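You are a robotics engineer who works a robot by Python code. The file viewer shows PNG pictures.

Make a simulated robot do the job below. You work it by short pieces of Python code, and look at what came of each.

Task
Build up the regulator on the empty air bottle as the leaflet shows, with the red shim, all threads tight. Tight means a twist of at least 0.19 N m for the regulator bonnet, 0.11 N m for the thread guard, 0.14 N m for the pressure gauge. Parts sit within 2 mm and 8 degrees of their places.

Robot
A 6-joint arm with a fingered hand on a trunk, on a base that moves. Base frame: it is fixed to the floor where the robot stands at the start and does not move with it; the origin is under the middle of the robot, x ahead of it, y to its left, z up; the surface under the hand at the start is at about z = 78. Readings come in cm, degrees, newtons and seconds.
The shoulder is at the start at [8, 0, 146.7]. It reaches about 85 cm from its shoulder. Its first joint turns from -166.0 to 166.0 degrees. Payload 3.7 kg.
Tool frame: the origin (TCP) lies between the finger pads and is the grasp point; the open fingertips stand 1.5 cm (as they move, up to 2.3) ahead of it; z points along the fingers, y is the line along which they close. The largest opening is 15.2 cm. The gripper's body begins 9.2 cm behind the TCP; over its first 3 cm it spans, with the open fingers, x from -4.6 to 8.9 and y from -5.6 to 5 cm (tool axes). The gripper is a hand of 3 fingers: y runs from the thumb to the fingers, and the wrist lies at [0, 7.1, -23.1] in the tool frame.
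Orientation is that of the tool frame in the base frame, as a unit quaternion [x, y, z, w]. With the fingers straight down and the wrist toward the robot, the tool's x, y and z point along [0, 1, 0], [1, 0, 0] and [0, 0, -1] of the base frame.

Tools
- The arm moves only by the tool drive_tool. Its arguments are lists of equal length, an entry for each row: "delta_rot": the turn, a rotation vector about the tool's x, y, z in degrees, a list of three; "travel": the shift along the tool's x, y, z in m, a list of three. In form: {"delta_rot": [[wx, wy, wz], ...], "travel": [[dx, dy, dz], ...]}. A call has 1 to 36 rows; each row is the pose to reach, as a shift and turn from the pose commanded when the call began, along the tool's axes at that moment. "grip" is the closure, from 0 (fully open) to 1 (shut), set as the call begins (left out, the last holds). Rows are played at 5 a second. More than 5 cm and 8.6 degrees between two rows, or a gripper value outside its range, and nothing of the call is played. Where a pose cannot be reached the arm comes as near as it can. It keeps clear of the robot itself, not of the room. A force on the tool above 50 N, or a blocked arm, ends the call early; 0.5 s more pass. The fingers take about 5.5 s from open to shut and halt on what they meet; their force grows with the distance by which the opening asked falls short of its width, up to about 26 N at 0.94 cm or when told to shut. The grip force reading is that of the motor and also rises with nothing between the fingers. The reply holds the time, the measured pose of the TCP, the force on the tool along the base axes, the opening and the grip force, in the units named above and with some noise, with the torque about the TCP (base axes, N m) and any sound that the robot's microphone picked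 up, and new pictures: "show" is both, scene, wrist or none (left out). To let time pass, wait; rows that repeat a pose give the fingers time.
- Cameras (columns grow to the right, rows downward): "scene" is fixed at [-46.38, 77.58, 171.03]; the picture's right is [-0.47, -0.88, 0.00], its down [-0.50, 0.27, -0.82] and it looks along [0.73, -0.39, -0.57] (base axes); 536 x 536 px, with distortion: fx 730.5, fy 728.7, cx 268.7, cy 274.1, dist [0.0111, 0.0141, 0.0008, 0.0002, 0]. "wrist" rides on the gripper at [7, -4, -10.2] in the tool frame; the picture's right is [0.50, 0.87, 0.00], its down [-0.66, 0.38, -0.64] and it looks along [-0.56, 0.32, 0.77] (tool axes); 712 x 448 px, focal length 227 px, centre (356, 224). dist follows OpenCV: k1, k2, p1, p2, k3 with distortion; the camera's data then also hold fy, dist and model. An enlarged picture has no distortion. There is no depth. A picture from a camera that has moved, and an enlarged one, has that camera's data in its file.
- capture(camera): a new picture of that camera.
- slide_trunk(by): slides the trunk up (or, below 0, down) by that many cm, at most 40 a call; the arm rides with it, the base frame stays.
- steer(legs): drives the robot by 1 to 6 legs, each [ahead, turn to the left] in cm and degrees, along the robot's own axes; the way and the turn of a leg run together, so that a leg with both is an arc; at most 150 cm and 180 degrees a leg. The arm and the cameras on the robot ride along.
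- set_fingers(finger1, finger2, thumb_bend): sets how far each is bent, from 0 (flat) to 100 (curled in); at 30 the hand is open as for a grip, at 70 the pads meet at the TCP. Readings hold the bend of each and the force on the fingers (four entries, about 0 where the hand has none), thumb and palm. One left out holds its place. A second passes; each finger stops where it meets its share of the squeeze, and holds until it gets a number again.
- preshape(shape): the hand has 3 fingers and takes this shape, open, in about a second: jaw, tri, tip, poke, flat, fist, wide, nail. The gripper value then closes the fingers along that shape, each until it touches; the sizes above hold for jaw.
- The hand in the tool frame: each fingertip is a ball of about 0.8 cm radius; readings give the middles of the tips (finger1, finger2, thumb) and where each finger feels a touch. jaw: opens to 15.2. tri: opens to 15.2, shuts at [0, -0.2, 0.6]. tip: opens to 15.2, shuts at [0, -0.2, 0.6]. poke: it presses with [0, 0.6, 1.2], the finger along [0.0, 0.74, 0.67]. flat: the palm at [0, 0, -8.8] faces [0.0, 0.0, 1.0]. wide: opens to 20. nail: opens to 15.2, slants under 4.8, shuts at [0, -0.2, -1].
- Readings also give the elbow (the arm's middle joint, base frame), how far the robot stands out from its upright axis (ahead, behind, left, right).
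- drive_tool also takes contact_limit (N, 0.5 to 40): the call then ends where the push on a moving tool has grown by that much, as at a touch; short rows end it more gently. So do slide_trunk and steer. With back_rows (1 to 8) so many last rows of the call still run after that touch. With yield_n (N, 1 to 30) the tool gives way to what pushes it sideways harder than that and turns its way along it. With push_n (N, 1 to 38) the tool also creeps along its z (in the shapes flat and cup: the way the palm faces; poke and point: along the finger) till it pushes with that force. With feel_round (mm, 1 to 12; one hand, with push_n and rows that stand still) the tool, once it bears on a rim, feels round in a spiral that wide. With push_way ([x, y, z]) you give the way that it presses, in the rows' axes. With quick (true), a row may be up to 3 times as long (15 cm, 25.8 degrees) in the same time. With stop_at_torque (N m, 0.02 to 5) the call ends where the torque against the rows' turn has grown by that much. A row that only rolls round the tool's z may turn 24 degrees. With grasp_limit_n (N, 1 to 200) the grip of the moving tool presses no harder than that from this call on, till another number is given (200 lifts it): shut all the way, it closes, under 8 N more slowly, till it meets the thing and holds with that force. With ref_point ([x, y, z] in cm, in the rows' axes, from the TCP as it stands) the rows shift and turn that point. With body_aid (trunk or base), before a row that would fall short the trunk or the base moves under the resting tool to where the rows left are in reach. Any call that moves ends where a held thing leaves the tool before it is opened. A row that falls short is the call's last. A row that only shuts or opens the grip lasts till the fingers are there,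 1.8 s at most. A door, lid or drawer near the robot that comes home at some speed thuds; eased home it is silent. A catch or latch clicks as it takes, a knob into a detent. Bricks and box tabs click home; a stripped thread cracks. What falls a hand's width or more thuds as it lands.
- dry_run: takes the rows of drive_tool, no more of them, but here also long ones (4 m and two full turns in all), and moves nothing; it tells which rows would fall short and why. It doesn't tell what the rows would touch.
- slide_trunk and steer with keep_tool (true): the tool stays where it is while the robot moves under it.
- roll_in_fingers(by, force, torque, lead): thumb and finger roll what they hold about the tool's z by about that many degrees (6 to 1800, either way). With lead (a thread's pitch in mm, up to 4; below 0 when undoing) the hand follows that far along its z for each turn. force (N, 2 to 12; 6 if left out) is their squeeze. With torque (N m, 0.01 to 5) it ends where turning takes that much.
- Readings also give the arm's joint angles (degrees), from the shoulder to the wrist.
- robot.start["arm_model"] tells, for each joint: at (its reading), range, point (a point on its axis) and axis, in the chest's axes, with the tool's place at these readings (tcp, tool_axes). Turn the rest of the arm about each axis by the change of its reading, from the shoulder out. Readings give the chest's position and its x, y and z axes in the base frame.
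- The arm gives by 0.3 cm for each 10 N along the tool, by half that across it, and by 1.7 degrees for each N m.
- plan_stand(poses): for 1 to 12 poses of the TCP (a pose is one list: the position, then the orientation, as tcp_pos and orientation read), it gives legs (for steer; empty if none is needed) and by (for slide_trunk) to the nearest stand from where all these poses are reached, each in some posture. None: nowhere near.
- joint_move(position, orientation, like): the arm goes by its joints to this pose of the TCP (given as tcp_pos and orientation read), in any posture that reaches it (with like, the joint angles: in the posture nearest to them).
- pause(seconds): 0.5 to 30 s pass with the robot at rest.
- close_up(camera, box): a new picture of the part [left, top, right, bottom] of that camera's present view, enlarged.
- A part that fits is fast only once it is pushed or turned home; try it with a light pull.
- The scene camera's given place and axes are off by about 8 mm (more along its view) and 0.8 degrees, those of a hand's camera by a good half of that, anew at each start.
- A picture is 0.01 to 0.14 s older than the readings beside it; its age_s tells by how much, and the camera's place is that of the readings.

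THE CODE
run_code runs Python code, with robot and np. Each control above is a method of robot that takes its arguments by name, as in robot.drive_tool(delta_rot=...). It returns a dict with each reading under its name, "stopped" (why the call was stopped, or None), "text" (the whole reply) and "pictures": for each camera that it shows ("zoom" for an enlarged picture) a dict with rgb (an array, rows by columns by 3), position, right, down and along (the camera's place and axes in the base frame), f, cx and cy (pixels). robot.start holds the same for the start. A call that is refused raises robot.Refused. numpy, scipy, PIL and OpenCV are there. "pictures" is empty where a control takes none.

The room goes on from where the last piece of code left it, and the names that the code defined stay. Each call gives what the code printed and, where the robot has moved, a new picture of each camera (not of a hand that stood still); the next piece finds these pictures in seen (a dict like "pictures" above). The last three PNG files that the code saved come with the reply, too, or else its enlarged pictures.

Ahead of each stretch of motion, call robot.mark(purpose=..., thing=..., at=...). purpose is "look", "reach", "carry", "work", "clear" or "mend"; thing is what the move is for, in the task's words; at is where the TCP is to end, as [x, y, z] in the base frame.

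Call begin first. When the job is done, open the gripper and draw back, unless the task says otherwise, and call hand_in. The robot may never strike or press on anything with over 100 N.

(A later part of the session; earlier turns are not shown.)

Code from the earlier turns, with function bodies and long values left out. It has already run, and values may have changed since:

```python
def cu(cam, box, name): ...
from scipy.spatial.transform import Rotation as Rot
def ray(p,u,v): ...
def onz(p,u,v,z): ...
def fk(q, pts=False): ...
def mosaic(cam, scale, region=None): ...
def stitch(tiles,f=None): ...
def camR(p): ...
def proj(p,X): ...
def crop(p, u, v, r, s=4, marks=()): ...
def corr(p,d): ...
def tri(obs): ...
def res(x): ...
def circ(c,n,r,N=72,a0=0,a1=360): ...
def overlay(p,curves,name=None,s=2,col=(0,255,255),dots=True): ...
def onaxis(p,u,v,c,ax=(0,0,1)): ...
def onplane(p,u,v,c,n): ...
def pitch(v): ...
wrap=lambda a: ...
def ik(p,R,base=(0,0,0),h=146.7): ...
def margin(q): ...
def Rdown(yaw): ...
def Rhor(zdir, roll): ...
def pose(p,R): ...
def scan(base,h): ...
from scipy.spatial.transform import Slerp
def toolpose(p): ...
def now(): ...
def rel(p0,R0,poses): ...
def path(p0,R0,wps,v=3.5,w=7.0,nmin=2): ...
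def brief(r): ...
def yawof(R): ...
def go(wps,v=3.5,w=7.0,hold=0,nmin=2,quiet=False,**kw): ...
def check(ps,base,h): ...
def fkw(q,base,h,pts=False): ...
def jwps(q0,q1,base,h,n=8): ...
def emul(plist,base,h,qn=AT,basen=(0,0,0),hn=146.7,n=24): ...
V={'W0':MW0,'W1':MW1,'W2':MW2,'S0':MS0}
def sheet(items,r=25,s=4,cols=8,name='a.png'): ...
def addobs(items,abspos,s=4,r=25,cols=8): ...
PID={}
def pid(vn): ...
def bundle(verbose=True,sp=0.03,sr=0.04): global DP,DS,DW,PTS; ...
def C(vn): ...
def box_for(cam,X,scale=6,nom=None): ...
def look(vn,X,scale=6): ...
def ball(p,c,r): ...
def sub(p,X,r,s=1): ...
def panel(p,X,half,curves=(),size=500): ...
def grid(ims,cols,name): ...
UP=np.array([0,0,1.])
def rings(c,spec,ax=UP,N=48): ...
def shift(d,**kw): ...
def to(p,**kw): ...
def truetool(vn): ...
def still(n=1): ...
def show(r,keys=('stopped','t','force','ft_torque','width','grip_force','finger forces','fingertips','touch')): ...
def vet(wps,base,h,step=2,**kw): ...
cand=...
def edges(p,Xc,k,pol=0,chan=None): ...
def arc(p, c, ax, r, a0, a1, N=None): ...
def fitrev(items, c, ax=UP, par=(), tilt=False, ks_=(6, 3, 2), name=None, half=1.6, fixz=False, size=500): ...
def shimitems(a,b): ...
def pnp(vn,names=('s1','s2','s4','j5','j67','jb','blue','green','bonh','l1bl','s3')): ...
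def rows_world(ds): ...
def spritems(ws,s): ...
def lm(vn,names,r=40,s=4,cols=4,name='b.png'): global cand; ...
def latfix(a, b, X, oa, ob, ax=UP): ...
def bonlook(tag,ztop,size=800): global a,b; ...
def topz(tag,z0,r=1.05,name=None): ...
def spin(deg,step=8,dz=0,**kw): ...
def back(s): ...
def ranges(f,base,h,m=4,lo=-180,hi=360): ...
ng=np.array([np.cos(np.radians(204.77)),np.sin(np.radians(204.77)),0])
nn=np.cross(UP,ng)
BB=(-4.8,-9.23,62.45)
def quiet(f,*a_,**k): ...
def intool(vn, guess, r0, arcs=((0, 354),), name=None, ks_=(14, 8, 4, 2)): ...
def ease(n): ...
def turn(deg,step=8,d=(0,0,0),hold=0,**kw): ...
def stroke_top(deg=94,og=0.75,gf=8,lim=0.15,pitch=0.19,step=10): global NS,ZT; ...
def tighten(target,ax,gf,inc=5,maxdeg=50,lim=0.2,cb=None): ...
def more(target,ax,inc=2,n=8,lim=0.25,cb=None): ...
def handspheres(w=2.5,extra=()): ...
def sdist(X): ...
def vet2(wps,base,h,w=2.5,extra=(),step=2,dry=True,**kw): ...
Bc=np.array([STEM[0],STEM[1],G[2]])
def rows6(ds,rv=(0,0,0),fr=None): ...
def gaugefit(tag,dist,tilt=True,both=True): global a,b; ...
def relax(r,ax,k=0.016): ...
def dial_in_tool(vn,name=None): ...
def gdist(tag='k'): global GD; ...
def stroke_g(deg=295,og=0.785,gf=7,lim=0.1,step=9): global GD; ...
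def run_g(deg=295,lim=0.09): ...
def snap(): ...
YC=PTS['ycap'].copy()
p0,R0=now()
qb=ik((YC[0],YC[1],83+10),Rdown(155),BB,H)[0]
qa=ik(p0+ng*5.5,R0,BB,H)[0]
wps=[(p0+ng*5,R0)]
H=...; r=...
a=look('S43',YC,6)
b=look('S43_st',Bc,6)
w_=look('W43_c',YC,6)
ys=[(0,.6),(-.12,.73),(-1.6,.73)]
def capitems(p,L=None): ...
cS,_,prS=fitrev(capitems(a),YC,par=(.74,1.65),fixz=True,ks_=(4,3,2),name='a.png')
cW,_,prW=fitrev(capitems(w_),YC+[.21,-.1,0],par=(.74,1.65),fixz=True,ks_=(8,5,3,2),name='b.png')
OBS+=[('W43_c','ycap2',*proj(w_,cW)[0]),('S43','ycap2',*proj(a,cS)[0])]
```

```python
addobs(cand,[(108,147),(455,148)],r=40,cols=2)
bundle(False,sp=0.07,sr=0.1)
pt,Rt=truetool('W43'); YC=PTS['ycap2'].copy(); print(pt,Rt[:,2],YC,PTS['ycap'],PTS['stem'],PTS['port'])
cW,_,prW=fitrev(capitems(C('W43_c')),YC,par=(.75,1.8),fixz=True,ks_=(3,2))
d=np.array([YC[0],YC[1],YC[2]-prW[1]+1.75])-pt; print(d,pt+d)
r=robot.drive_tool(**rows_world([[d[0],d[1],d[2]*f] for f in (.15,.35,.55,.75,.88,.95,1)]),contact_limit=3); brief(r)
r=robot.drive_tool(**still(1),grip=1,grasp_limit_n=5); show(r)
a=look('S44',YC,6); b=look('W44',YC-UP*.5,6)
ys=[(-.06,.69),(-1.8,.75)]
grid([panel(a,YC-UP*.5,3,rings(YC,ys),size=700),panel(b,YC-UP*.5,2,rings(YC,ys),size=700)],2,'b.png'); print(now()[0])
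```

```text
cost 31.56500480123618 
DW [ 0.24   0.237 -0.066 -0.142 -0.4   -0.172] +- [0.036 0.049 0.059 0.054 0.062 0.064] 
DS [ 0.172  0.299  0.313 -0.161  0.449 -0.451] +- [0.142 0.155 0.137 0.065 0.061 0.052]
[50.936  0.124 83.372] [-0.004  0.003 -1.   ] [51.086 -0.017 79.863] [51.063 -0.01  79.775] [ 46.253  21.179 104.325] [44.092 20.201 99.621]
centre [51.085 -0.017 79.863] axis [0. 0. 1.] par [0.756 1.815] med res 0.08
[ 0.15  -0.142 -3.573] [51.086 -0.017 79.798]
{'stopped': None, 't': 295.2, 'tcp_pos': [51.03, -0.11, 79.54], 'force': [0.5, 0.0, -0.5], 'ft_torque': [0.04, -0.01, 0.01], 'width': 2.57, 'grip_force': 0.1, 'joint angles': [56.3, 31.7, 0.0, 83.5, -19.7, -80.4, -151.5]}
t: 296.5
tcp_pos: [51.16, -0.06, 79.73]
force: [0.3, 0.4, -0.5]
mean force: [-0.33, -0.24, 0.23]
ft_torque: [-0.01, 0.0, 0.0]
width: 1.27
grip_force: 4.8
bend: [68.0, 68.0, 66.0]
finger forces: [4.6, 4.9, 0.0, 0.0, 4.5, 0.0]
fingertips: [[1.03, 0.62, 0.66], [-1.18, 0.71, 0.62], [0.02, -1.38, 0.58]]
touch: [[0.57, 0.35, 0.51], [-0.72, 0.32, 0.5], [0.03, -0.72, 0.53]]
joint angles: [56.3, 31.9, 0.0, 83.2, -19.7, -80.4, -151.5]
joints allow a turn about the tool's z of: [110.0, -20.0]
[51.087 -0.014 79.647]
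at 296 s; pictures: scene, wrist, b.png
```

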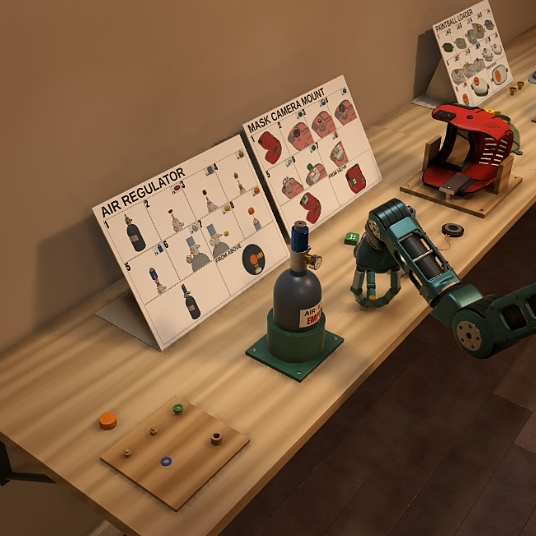

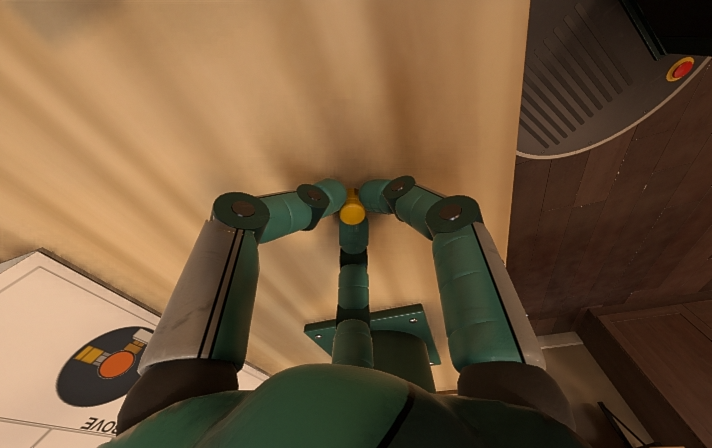

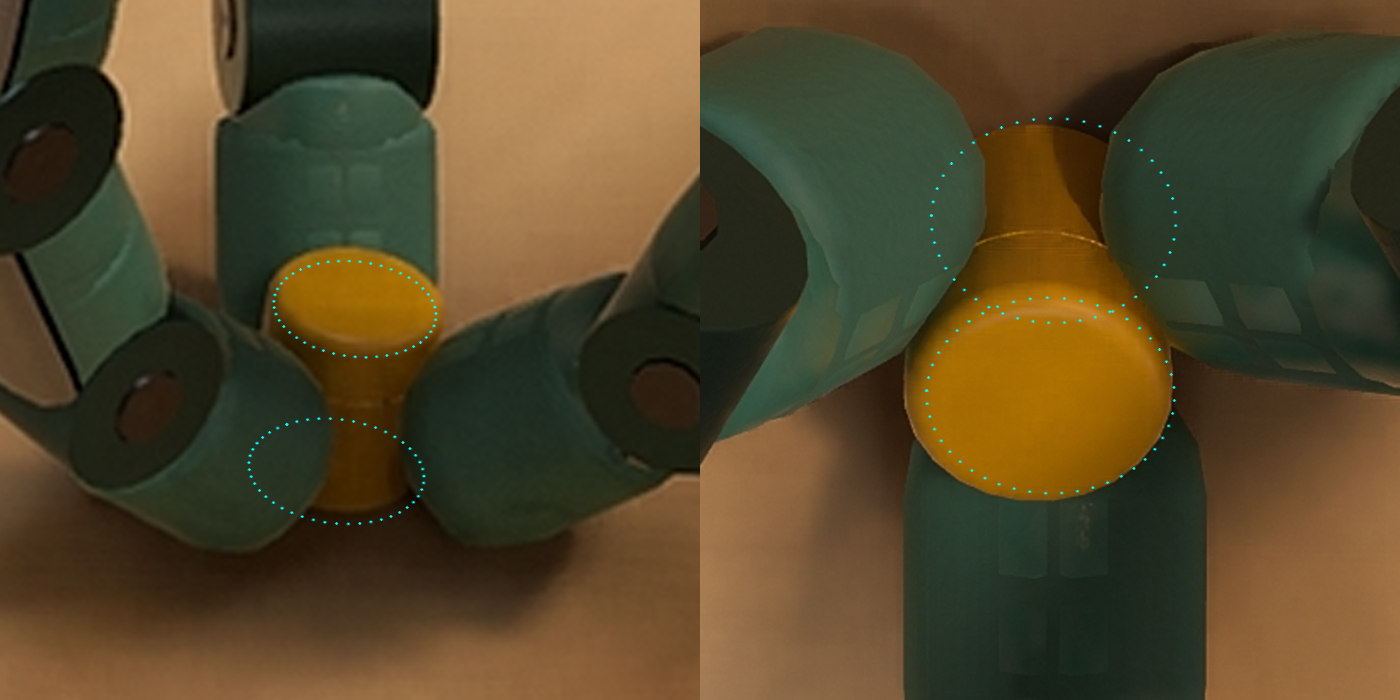

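```python
STEM=PTS['stem'].copy(); G=PTS['port'].copy(); Bc=np.array([STEM[0],STEM[1],G[2]])
p0,R0=now(); Rn=Rhor(-nn,-48); sl=Slerp([0,1],Rot.from_matrix([R0,Rn]))
wps=[(p0+UP*3,R0),((51,5,89.5),sl(.4).as_matrix()),((50.4,11,96.7),sl(.8).as_matrix()),(Bc+nn*7.2,Rn)]
vet2(wps,BB,H,w=1.3)
```

```text
[51.1 -0.  80.9] [  56.   33.    0.   85.  -20.  -83. -152.] marg 20 clear 0.6 ('table', 14)
[51.1  0.4 84.7] [  59.   37.    0.   87.  -11.  -91. -154.] marg 18 clear 4.2 ('table', 14)
[51.1  2.4 87.1] [  63.   42.    0.   82.    2.  -96. -151.] marg 19 clear 6.4 ('table', 14)
[51.   4.9 89.3] [  66.   46.    0.   75.   16.  -98. -147.] marg 17 clear 8.5 ('table', 14)
[50.9  7.  92.1] [  69.   49.    0.   67.   28.  -98. -144.] marg 17 clear 8.1 ('bottle', 9)
[50.6  9.3 94.9] [  70.   52.    0.   59.   41.  -97. -141.] marg 18 clear 6.7 ('bottle', 9)
[50.2 11.8 97.4] [  70.   54.    0.   51.   53.  -95. -139.] marg 20 clear 4.7 ('bottle', 9)
[49.4 14.2 99.3] [  69.   53.    0.   47.   63.  -94. -138.] marg 21 clear 2.6 ('bottle', 9)
[49.3 14.6 99.6] [  69.   53.    0.   46.   65.  -93. -137.] marg 22 clear 2.2 ('bottle', 4)
16 every row is in reach
at 296 s; pictures: scene, wrist
```

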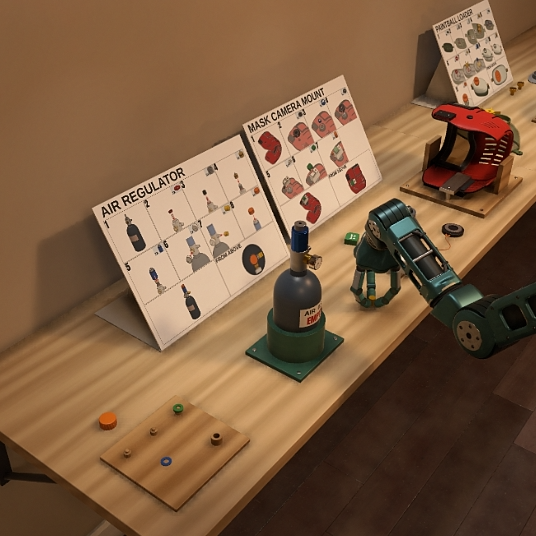

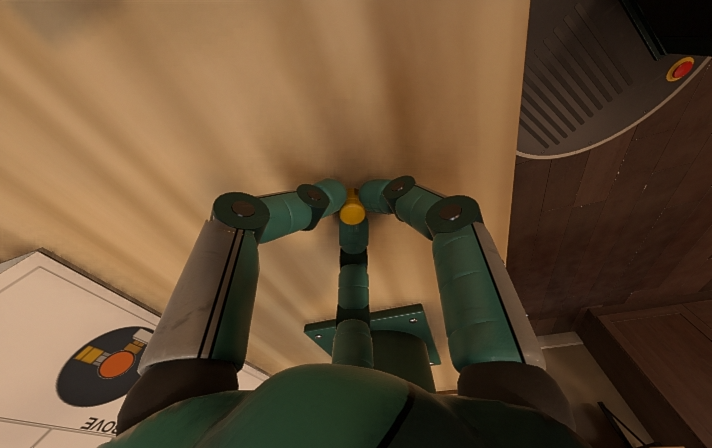

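```python
robot.mark(purpose='carry',thing='yellow dust cap',at=(Bc+nn*3.8).round(2).tolist())
r=go(wps,v=3,w=6.5,quiet=True); show(r)
naxl=[Bc+np.outer(np.linspace(1.5,9,50),nn)]
a=look('S45',Bc+nn*5,6); b=look('W45',Bc+nn*5,5); PID['S45']='S0'
nm=[(3.35,.3),(3.25,.4),(2.15,.4)]
grid([panel(a,Bc+nn*5,3.5,naxl+rings(Bc,nm,nn),size=800),panel(b,Bc+nn*5,3,naxl+rings(Bc,nm,nn),size=800)],2,'b.png')
```

```text
{'stopped': None, 't': 300.4, 'tcp_pos': [49.18, 14.71, 99.6], 'force': [0.0, -0.1, -0.1], 'ft_torque': [-0.02, -0.01, 0.03], 'width': 1.12, 'grip_force': 5.1, 'joint angles': [69.0, 52.2, 0.0, 46.9, 64.5, -93.3, -137.2]}
now [49.088 14.557 99.756] err [-0.181 -0.085  0.135] rot err [-0.258 -0.324  0.148]
t: 300.4
tcp_pos: [49.18, 14.71, 99.6]
force: [0.0, -0.1, -0.1]
ft_torque: [-0.02, -0.01, 0.03]
width: 1.12
grip_force: 5.1
bend: [68.0, 67.0, 67.0]
finger forces: [4.2, 4.2, 0.1, 0.1, 4.2, 0.1]
fingertips: [[1.03, 0.62, 0.66], [-1.18, 0.71, 0.62], [0.02, -1.38, 0.58]]
touch: [[0.68, 0.3, 0.54], [-0.74, 0.31, 0.44], [-0.07, -0.78, 0.47]]
joint angles: [69.0, 52.2, 0.0, 46.9, 64.5, -93.3, -137.2]
joints allow a turn about the tool's z of: [30.0, -30.0]
at 300 s; pictures: scene, wrist, b.png
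```

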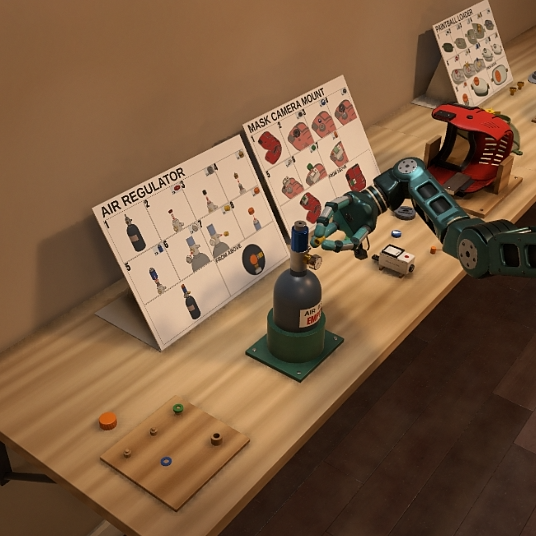

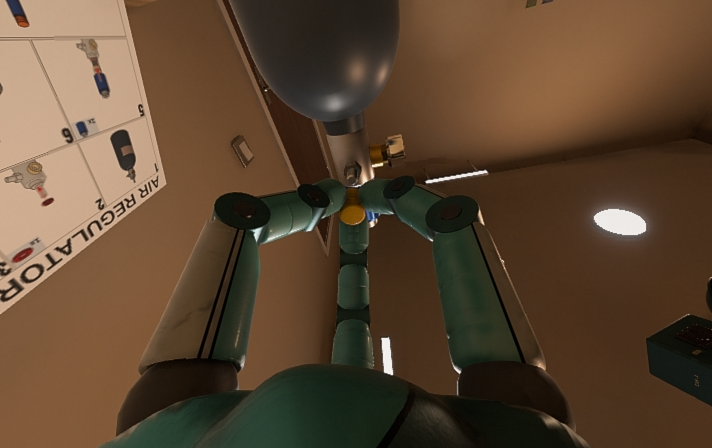

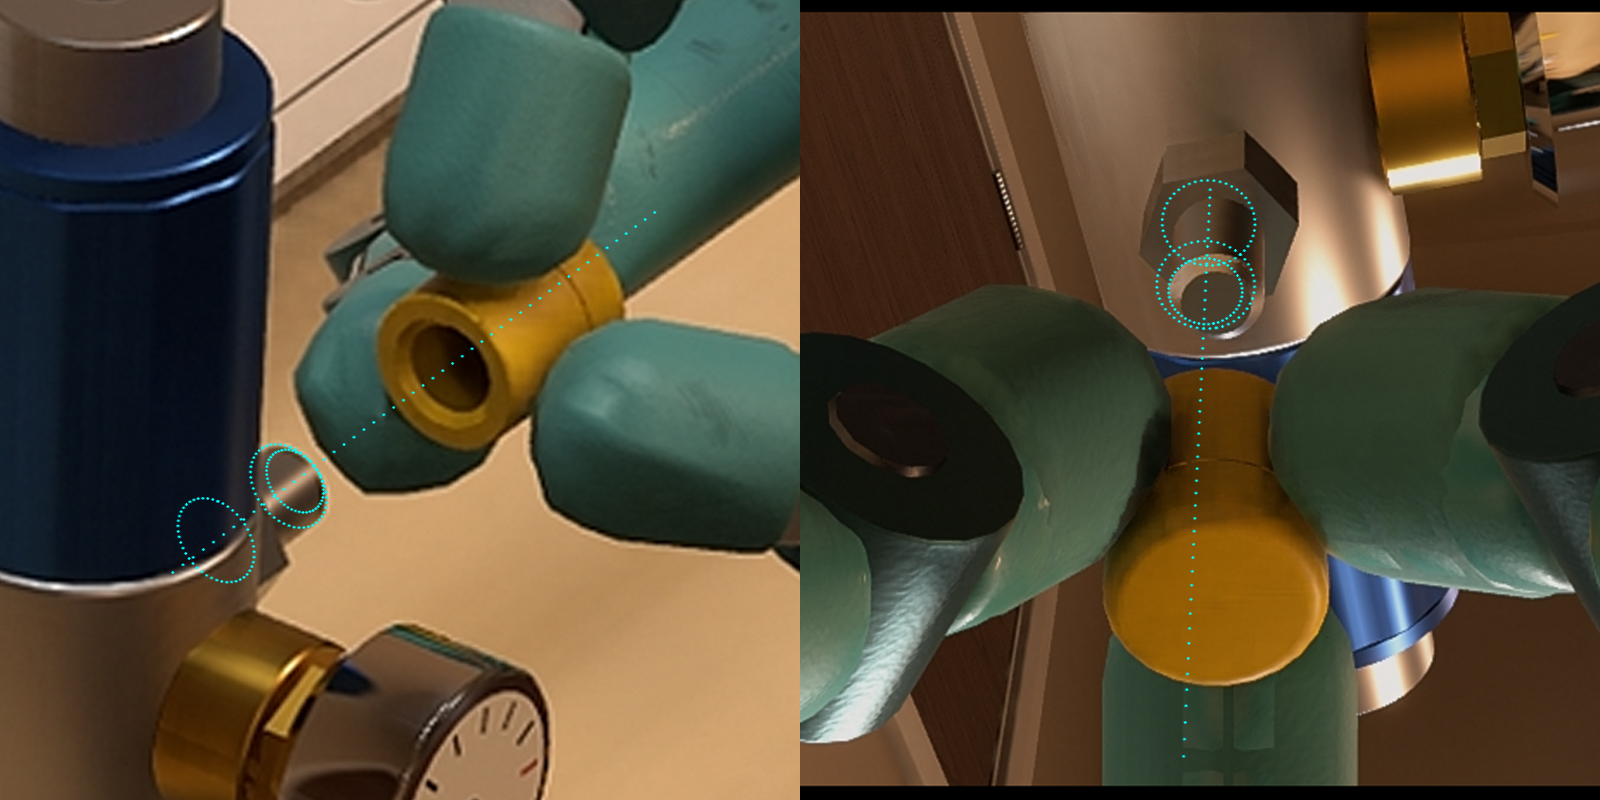

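```python
def capfit(a,b,mouth0,name='a.png'):
    it=[(a,lambda q:(0,q[0]),110,250),(a,lambda q:(q[1]-.1,q[0]),-25,40),(b,lambda q:(q[1]-.06,q[0]-.06),115,245),(b,lambda q:(0,q[0]),-22,22),(b,lambda q:(q[1]-.45,q[1]-.2,q[0]),'side',1),(b,lambda q:(q[1]-.45,q[1]-.2,q[0]),'side',-1)]
    m,ax_,pr=fitrev(it,mouth0,ax=nn,par=(.755,1.81),ks_=(8,5,3))
    return fitrev(it,m,ax=nn,par=pr,ks_=(3,2),tilt=True,name=name,half=2.5,size=600)
def frompanel(p,X,half,size,u,v):
    r_=half*p['f']/((np.array(X)-p['position'])@p['along']); q=sub(p,X,r_,size/(2*r_)+1e-9); return (q,u,v)
m0=tri([frompanel(a,Bc+nn*5,3.5,800,444,370),frompanel(b,Bc+nn*5,3,800,1219-800,450)]); print(m0)
m,cax,pr=capfit(a,b,m0)
n0=tri([frompanel(a,Bc+nn*5,3.5,800,297,483),frompanel(b,Bc+nn*5,3,800,1216-800,303)])
nt,_,_=fitrev([(a,lambda q:(-.1,q[0]),-80,80),(b,lambda q:(-.1,q[0]),110,250),(b,lambda q:(0,q[1]),0,354),(b,lambda q:(-.2,-.9,q[0]),'side',1),(b,lambda q:(-.2,-.9,q[0]),'side',-1)],n0,ax=nn,par=(.4,.28),ks_=(3,2),name='c.png')
print('nipple rel axis',[(nt-Bc)@e for e in (nn,ng,UP)],'mouth rel tip',[(m-nt)@e for e in (nn,ng,UP)],'tilt',[cax@e for e in (ng,UP)])
```

```text
[48.44  16.16  99.773]
centre [48.434 16.127 99.735] axis [ 0.419 -0.908  0.   ] par [0.754 1.983] med res 0.23
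centre [48.447 16.122 99.676] axis [ 0.422 -0.903  0.077] par [0.758 1.923] med res 0.22
centre [47.577 18.182 99.783] axis [ 0.419 -0.908  0.   ] par [0.346 0.291] med res 0.27
nipple rel axis [np.float64(3.2767147821256692), np.float64(0.05314407789270389), np.float64(0.16151073474053135)] mouth rel tip [np.float64(2.2342837455282054), np.float64(0.07361916869796639), np.float64(-0.10707166560662529)] tilt [np.float64(-0.004413437533560164), np.float64(0.07728054185488063)]
at 300 s; pictures: a.png, c.png
```

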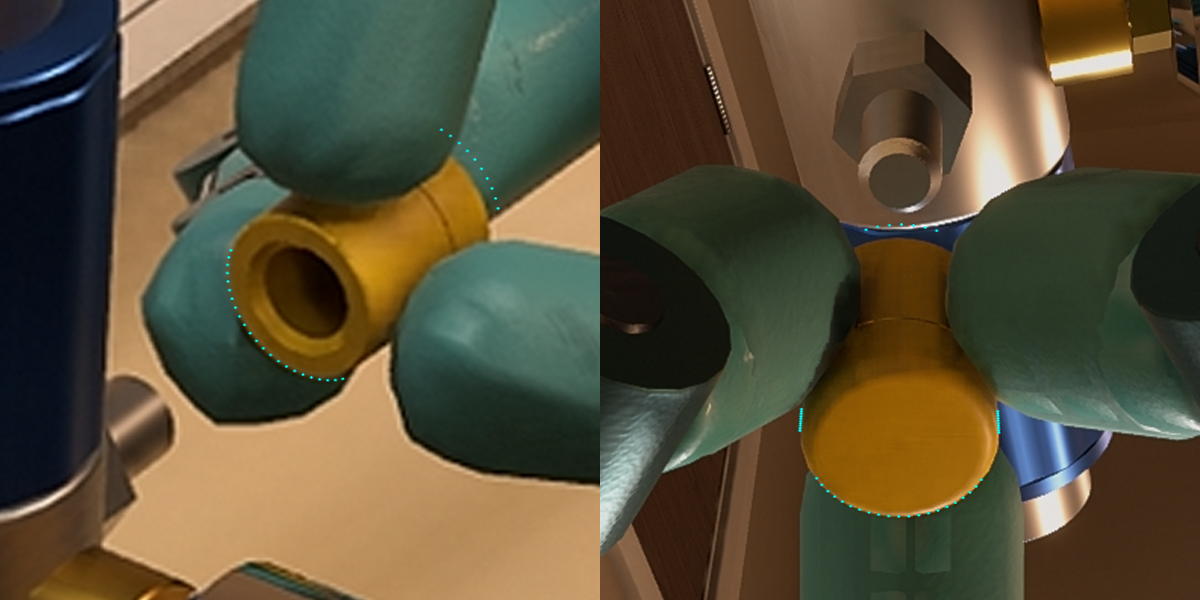

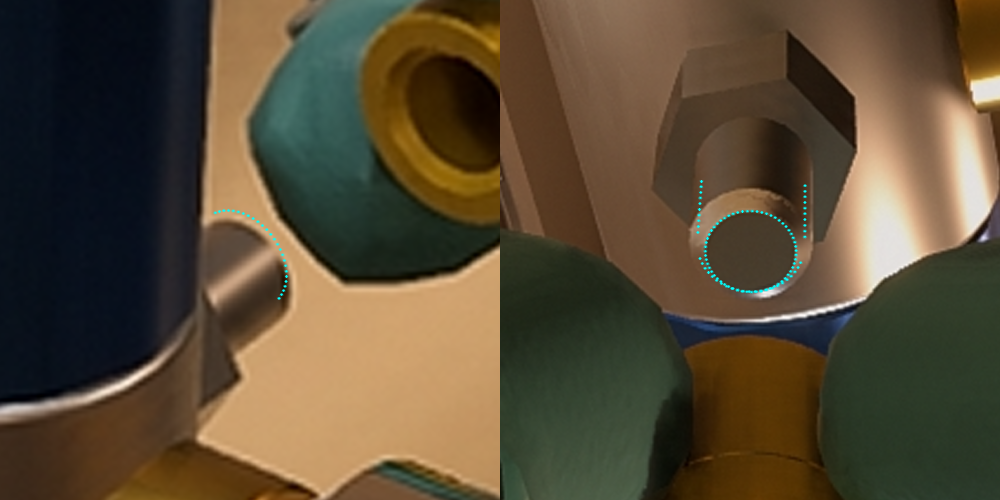

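```python
c=latfix(a,b,Bc+nn*5,0.0,0.055,ax=nn); print(c)
r=robot.drive_tool(**rows_world([(c-nn*1.9)*f for f in (.2,.55,.85,1)])); brief(r)
def niplook(tag,d=4):
    global a,b
    a=look('S'+tag,Bc+nn*d,6); b=look('W'+tag,Bc+nn*d,6)
    grid([panel(a,Bc+nn*d,2.5,naxl,size=800),panel(b,Bc+nn*d,2.5,naxl,size=800)],2,'b.png')
niplook('46')
```

```text
[ 0.039  0.018 -0.051]
{'stopped': None, 't': 301.7, 'tcp_pos': [48.32, 16.4, 99.41], 'force': [-0.3, -1.0, 0.0], 'ft_torque': [0.0, -0.03, -0.01], 'width': 1.03, 'grip_force': 5.0, 'joint angles': [67.3, 49.5, 0.0, 52.4, 64.3, -93.0, -134.0]}
at 302 s; pictures: scene, wrist, b.png
```

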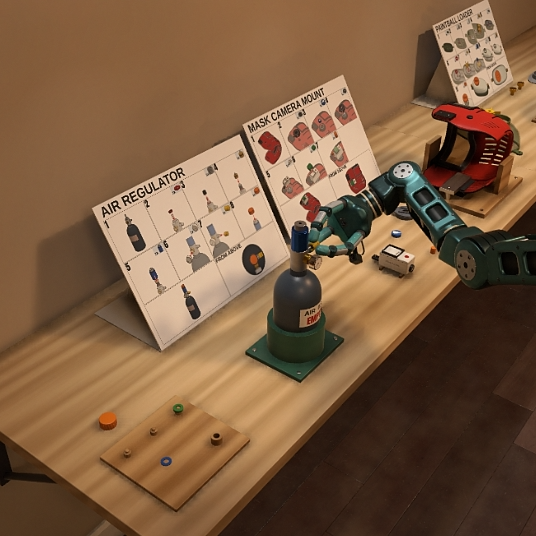

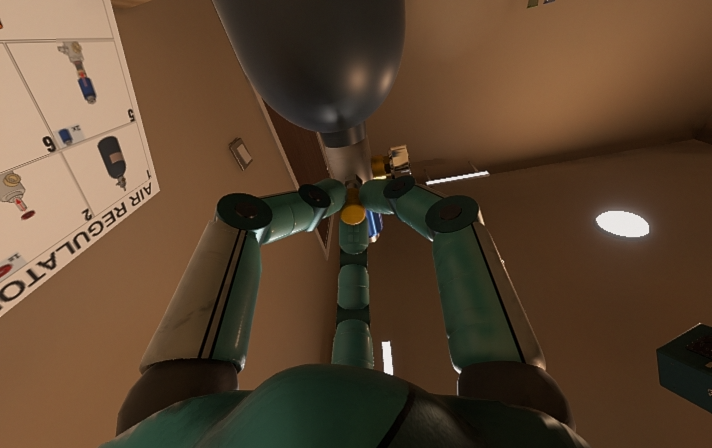

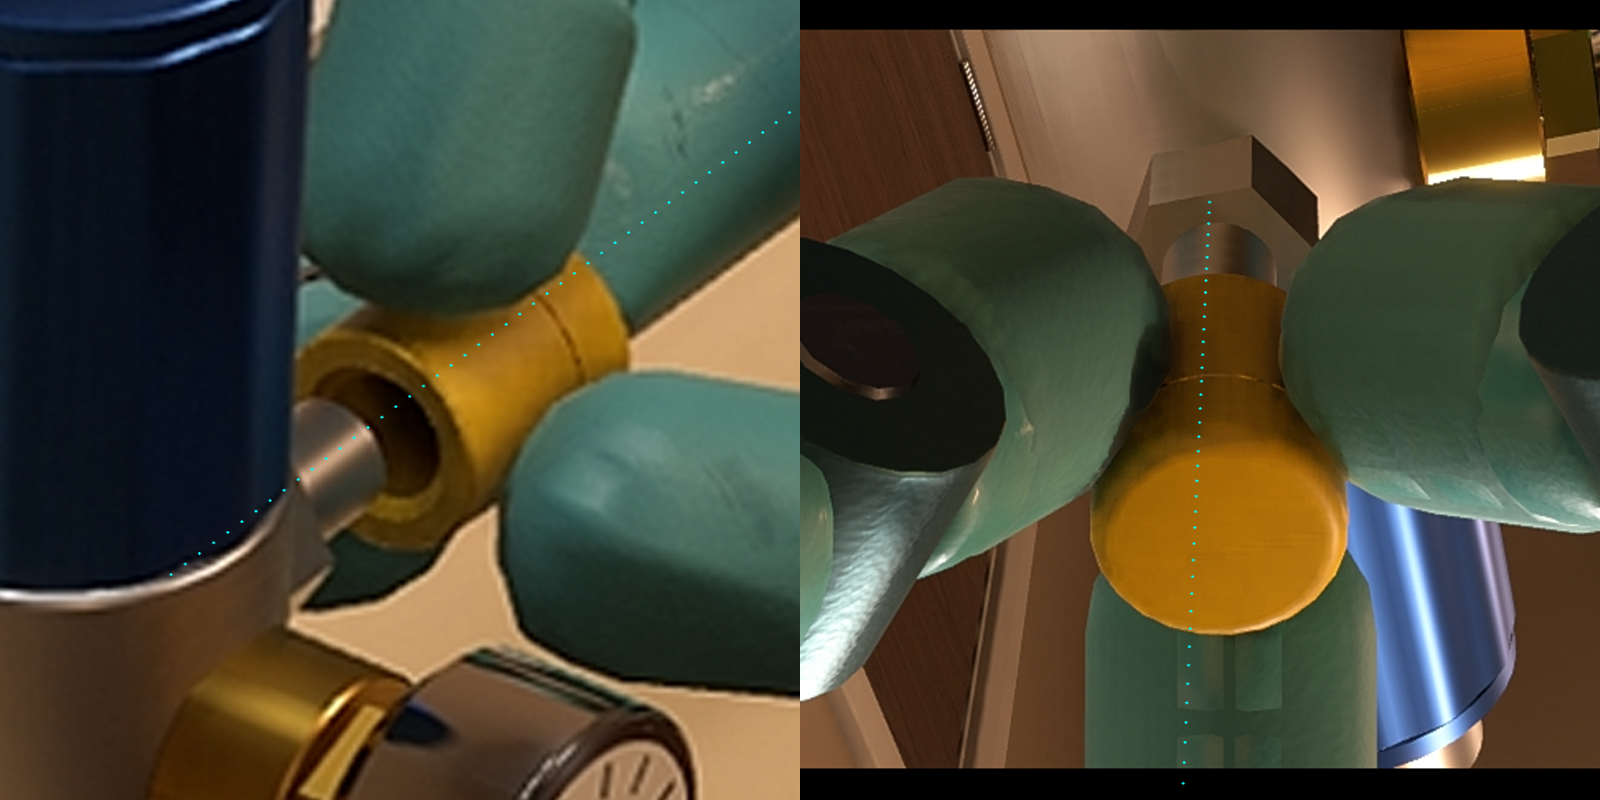

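```python
c=latfix(a,b,Bc+nn*4,0.09,0.035,ax=nn); print(c)
r=robot.drive_tool(**rows_world([c-nn*z for z in (.05,.15,.3,.45,.6,.75,.9,1.05,1.2,1.35,1.5)]),contact_limit=4); show(r)
niplook('47',3.3)
```

```text
[0.051 0.023 0.073]
t: 304.4
tcp_pos: [48.0, 17.61, 99.56]
force: [-0.3, -2.5, -0.5]
ft_torque: [-0.01, 0.0, 0.03]
width: 1.21
grip_force: 4.2
bend: [68.0, 67.0, 66.0]
finger forces: [5.0, 4.4, 0.0, 0.1, 4.8, 0.0]
fingertips: [[1.03, 0.62, 0.66], [-1.18, 0.71, 0.62], [-0.01, -1.24, 0.49]]
touch: [[0.54, 0.31, 0.55], [-0.68, 0.28, 0.54], [0.03, -0.69, 0.53]]
joint angles: [65.9, 48.1, 0.0, 55.5, 64.1, -92.6, -132.0]
joints allow a turn about the tool's z of: [50.0, -40.0]
at 304 s; pictures: scene, wrist, b.png
```

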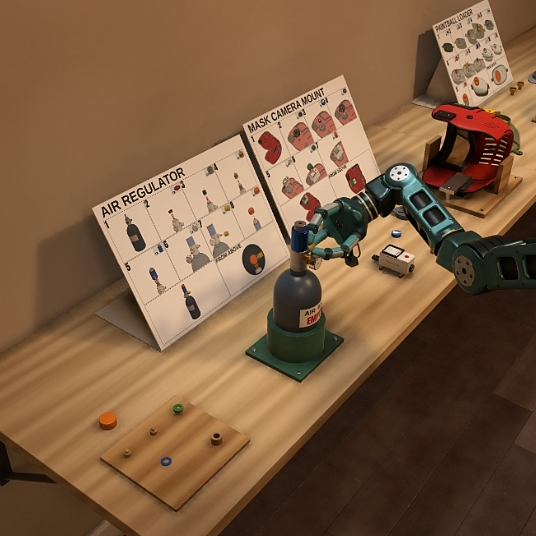

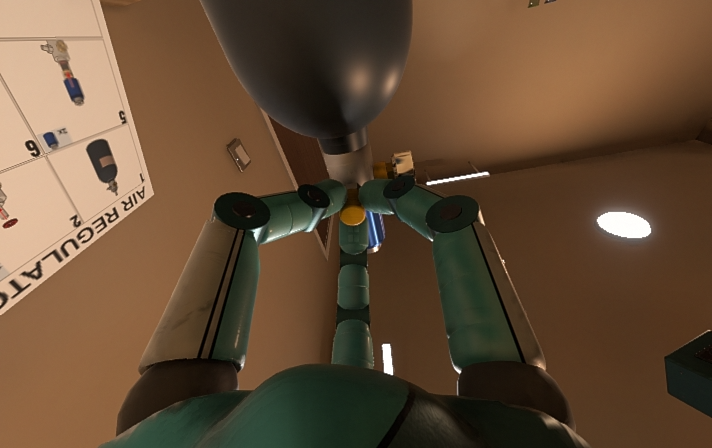

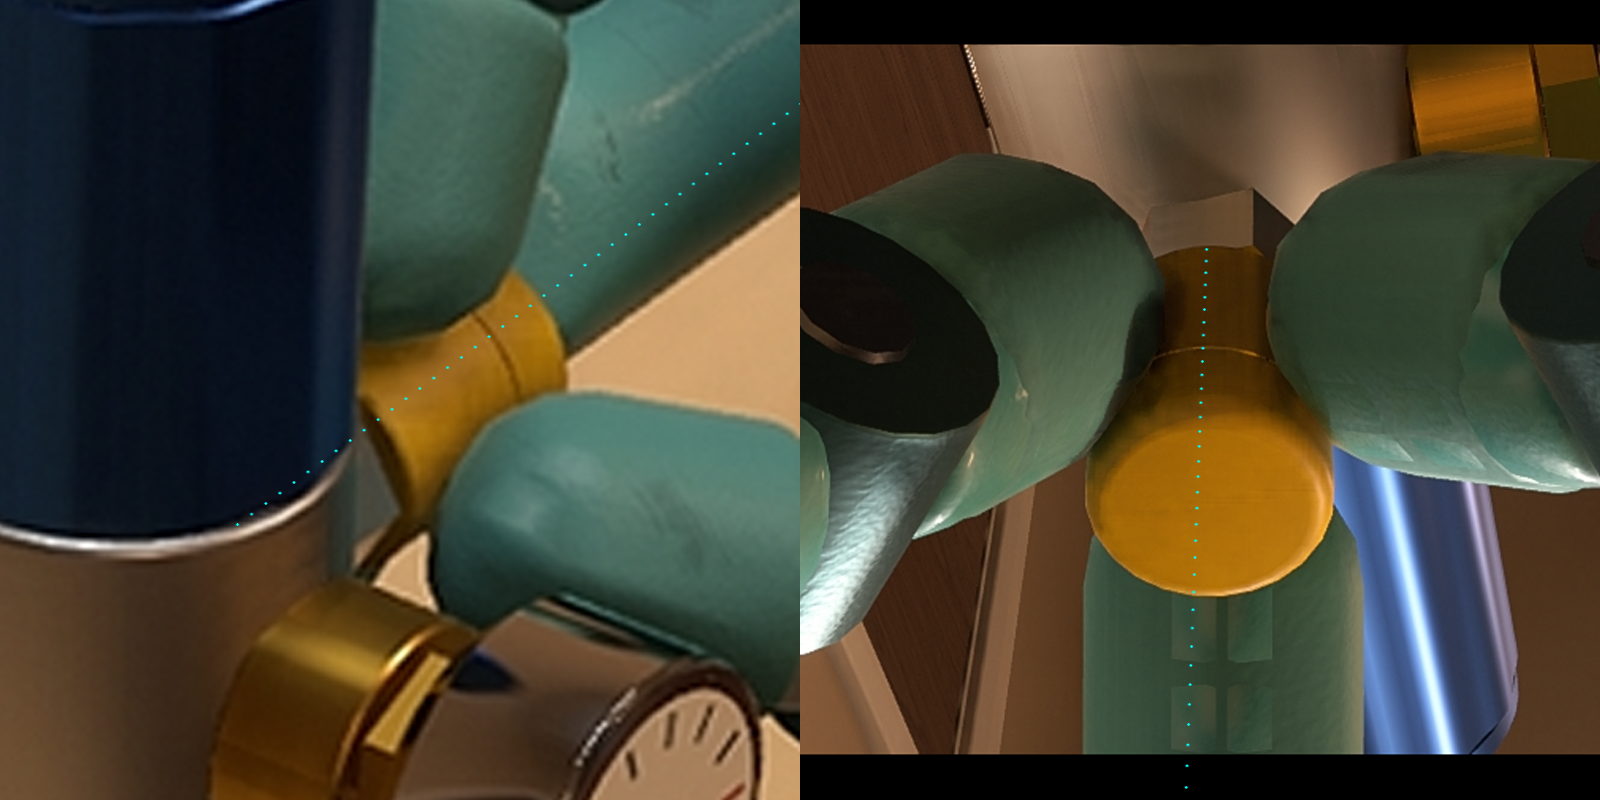

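```python
robot.mark(purpose='work',thing='yellow dust cap',at=(Bc+nn*3.7).round(2).tolist())
caps=[panel(a,Bc+nn*3.3,1.6,size=500)]
def capsnap():
    s=look('Sk',Bc+nn*3.3,6); caps.append(panel(s,Bc+nn*3.3,1.6,size=500))
r=robot.drive_tool(**rows_world([-nn*z for z in (0,0,.1,.2,.3,.4,.5,.5,.5)]),grip=1,grasp_limit_n=9); show(r); print('push',np.dot(r['force'],nn))
capsnap(); grid(caps,3,'a.png')
niplook('48',3.3)
```

```text
t: 306.7
tcp_pos: [47.75, 17.77, 99.58]
force: [2.1, -7.7, 0.4]
mean force: [3.09, -6.97, 0.41]
ft_torque: [-0.01, -0.02, 0.0]
width: 1.23
grip_force: 9.3
bend: [69.0, 68.0, 67.0]
finger forces: [8.8, 8.4, 0.1, 0.1, 9.4, 0.0]
fingertips: [[1.01, 0.63, 0.5], [-1.11, 0.68, 0.53], [-0.01, -1.24, 0.49]]
touch: [[0.62, 0.35, 0.53], [-0.67, 0.27, 0.55], [0.02, -0.86, 0.52]]
joint angles: [65.7, 47.8, 0.0, 56.0, 64.1, -92.6, -131.6]
joints allow a turn about the tool's z of: [50.0, -40.0]
push 7.871427834830366
at 307 s; pictures: scene, wrist, a.png, b.png
```

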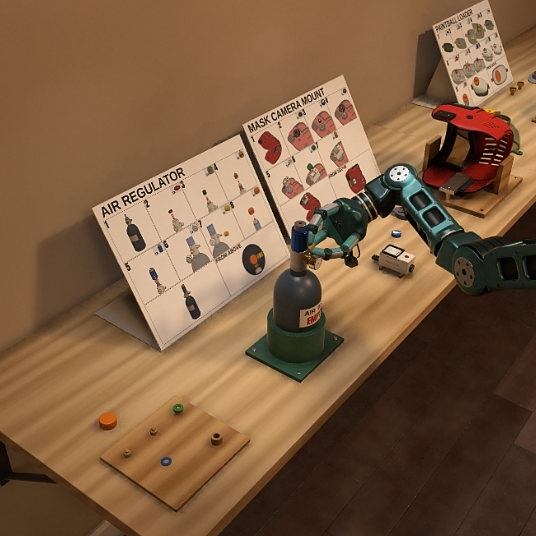

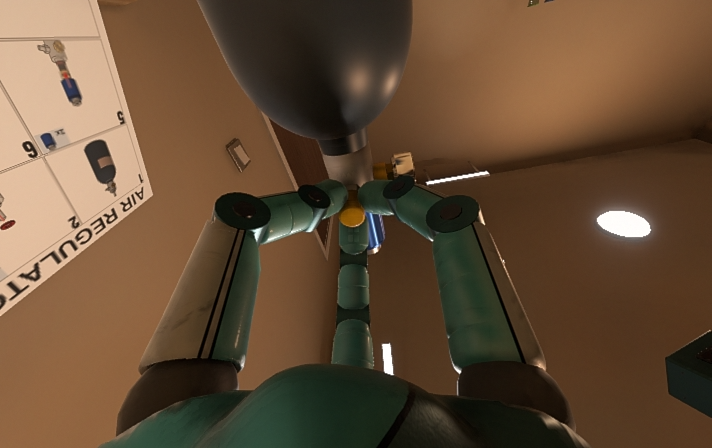

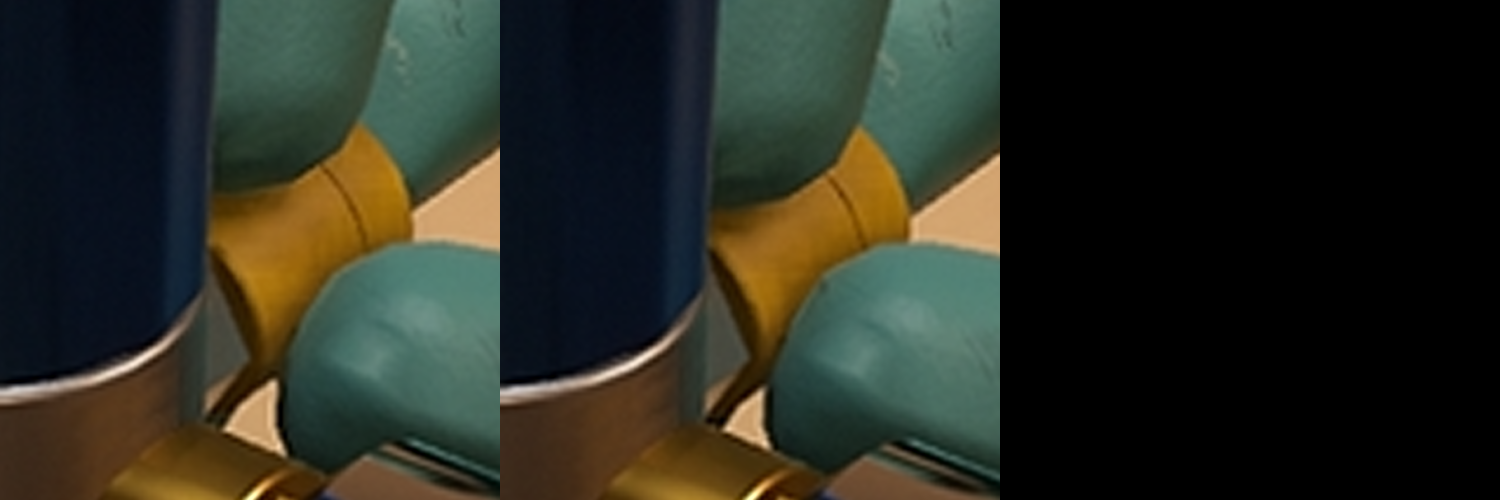

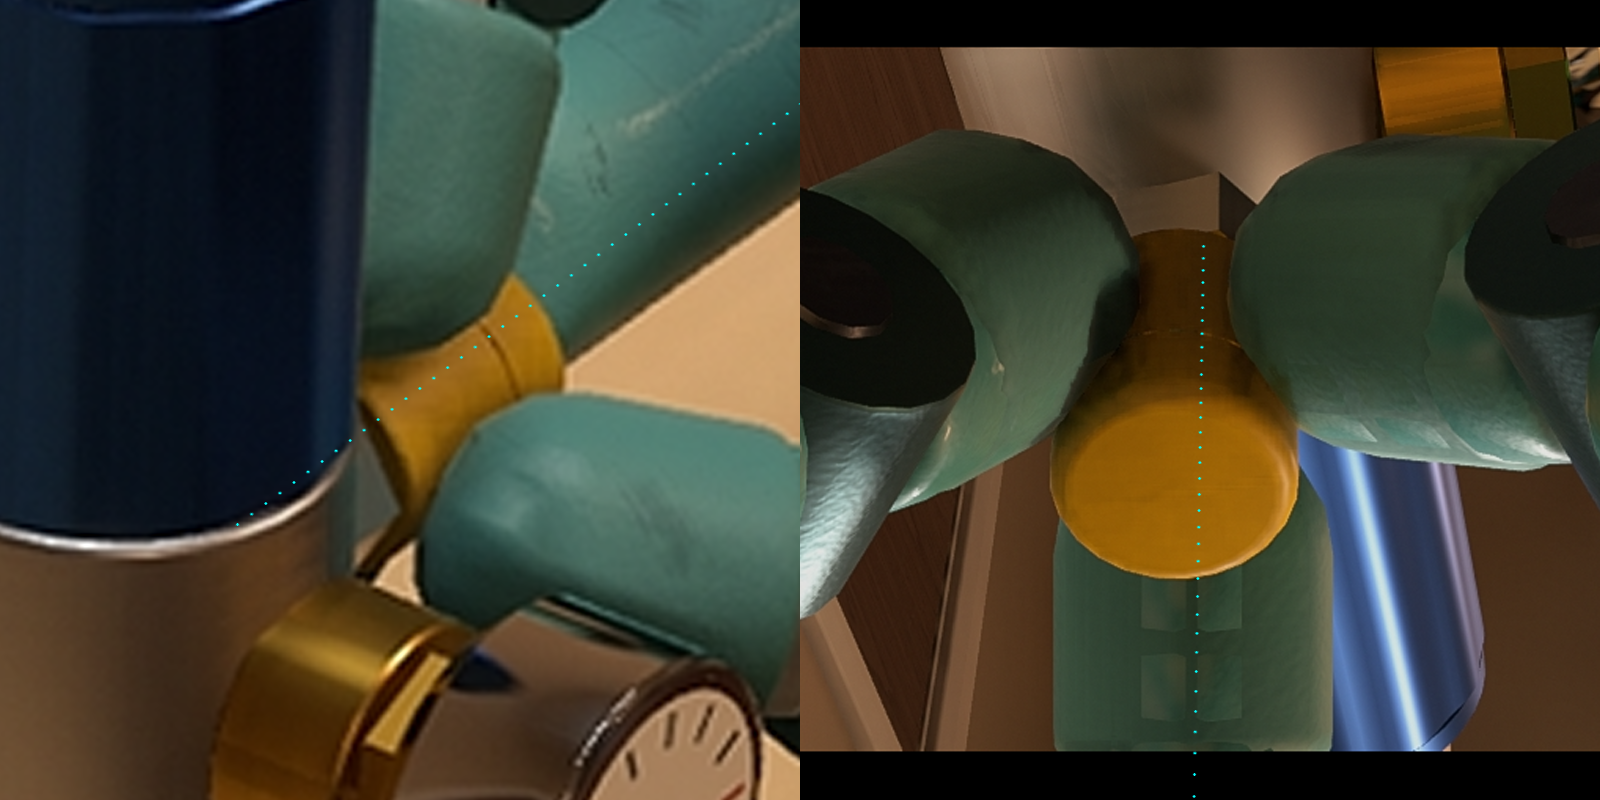

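```python
def hexpts(D,r,ph=0):
    c=Bc+nn*D; P=[c+r*(np.cos(np.radians(60*i+ph))*ng+np.sin(np.radians(60*i+ph))*UP) for i in range(7)]
    return np.vstack([np.linspace(P[i],P[i+1],8) for i in range(6)])
s0=C('S43_st'); PID['S48']='S0'
ims=[panel(s0,Bc+nn*3,1.6,[hexpts(2.25,.7),circ(Bc+nn*3.25,nn,.4)],size=530),panel(C('S48'),Bc+nn*3,1.6,[hexpts(2.25,.7)]+rings(Bc,[(2.25,.755),(3.45,.755),(3.98,.72)],nn),size=530),panel(C('W6'),Bc+nn*2.5,1.6,[hexpts(2.25,.7),circ(Bc+nn*3.25,nn,.4)],size=530)]
grid(ims,3,'a.png')
```

```text
at 307 s; pictures: a.png
```

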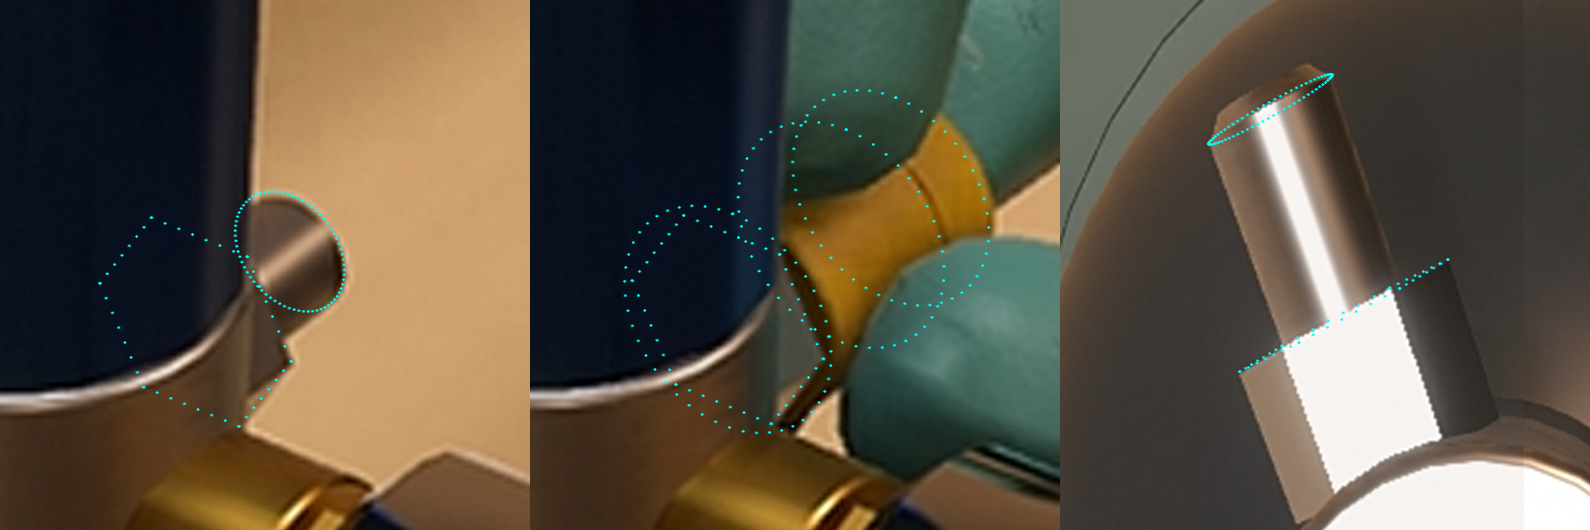

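```python
def mf(r):
    for l in r['text'].split('\n'):
        if l.startswith('mean force'): return np.array(eval(l.split(':')[1]))
    return np.array(r['force'])
tot=0
for d in (0.42,0.1,0.1,0.1):
    r=robot.drive_tool(**rows_world([nn*d*f for f in (.5,1,1,1)])); tot+=d
    f=mf(r)@nn; print(tot,'push',round(f,2),mf(r),r['stopped']); capsnap()
    if f<-1.2: break
grid(caps,3,'a.png')
```

```text
0.42 push 3.14 [ 0.79 -3.09  0.37] None
0.52 push 2.09 [ 0.73 -1.96  0.05] None
0.62 push 0.69 [ 0.39 -0.58 -0.02] None
0.72 push -0.26 [-0.48  0.06  0.4 ] None
at 312 s; pictures: scene, wrist, a.png
```

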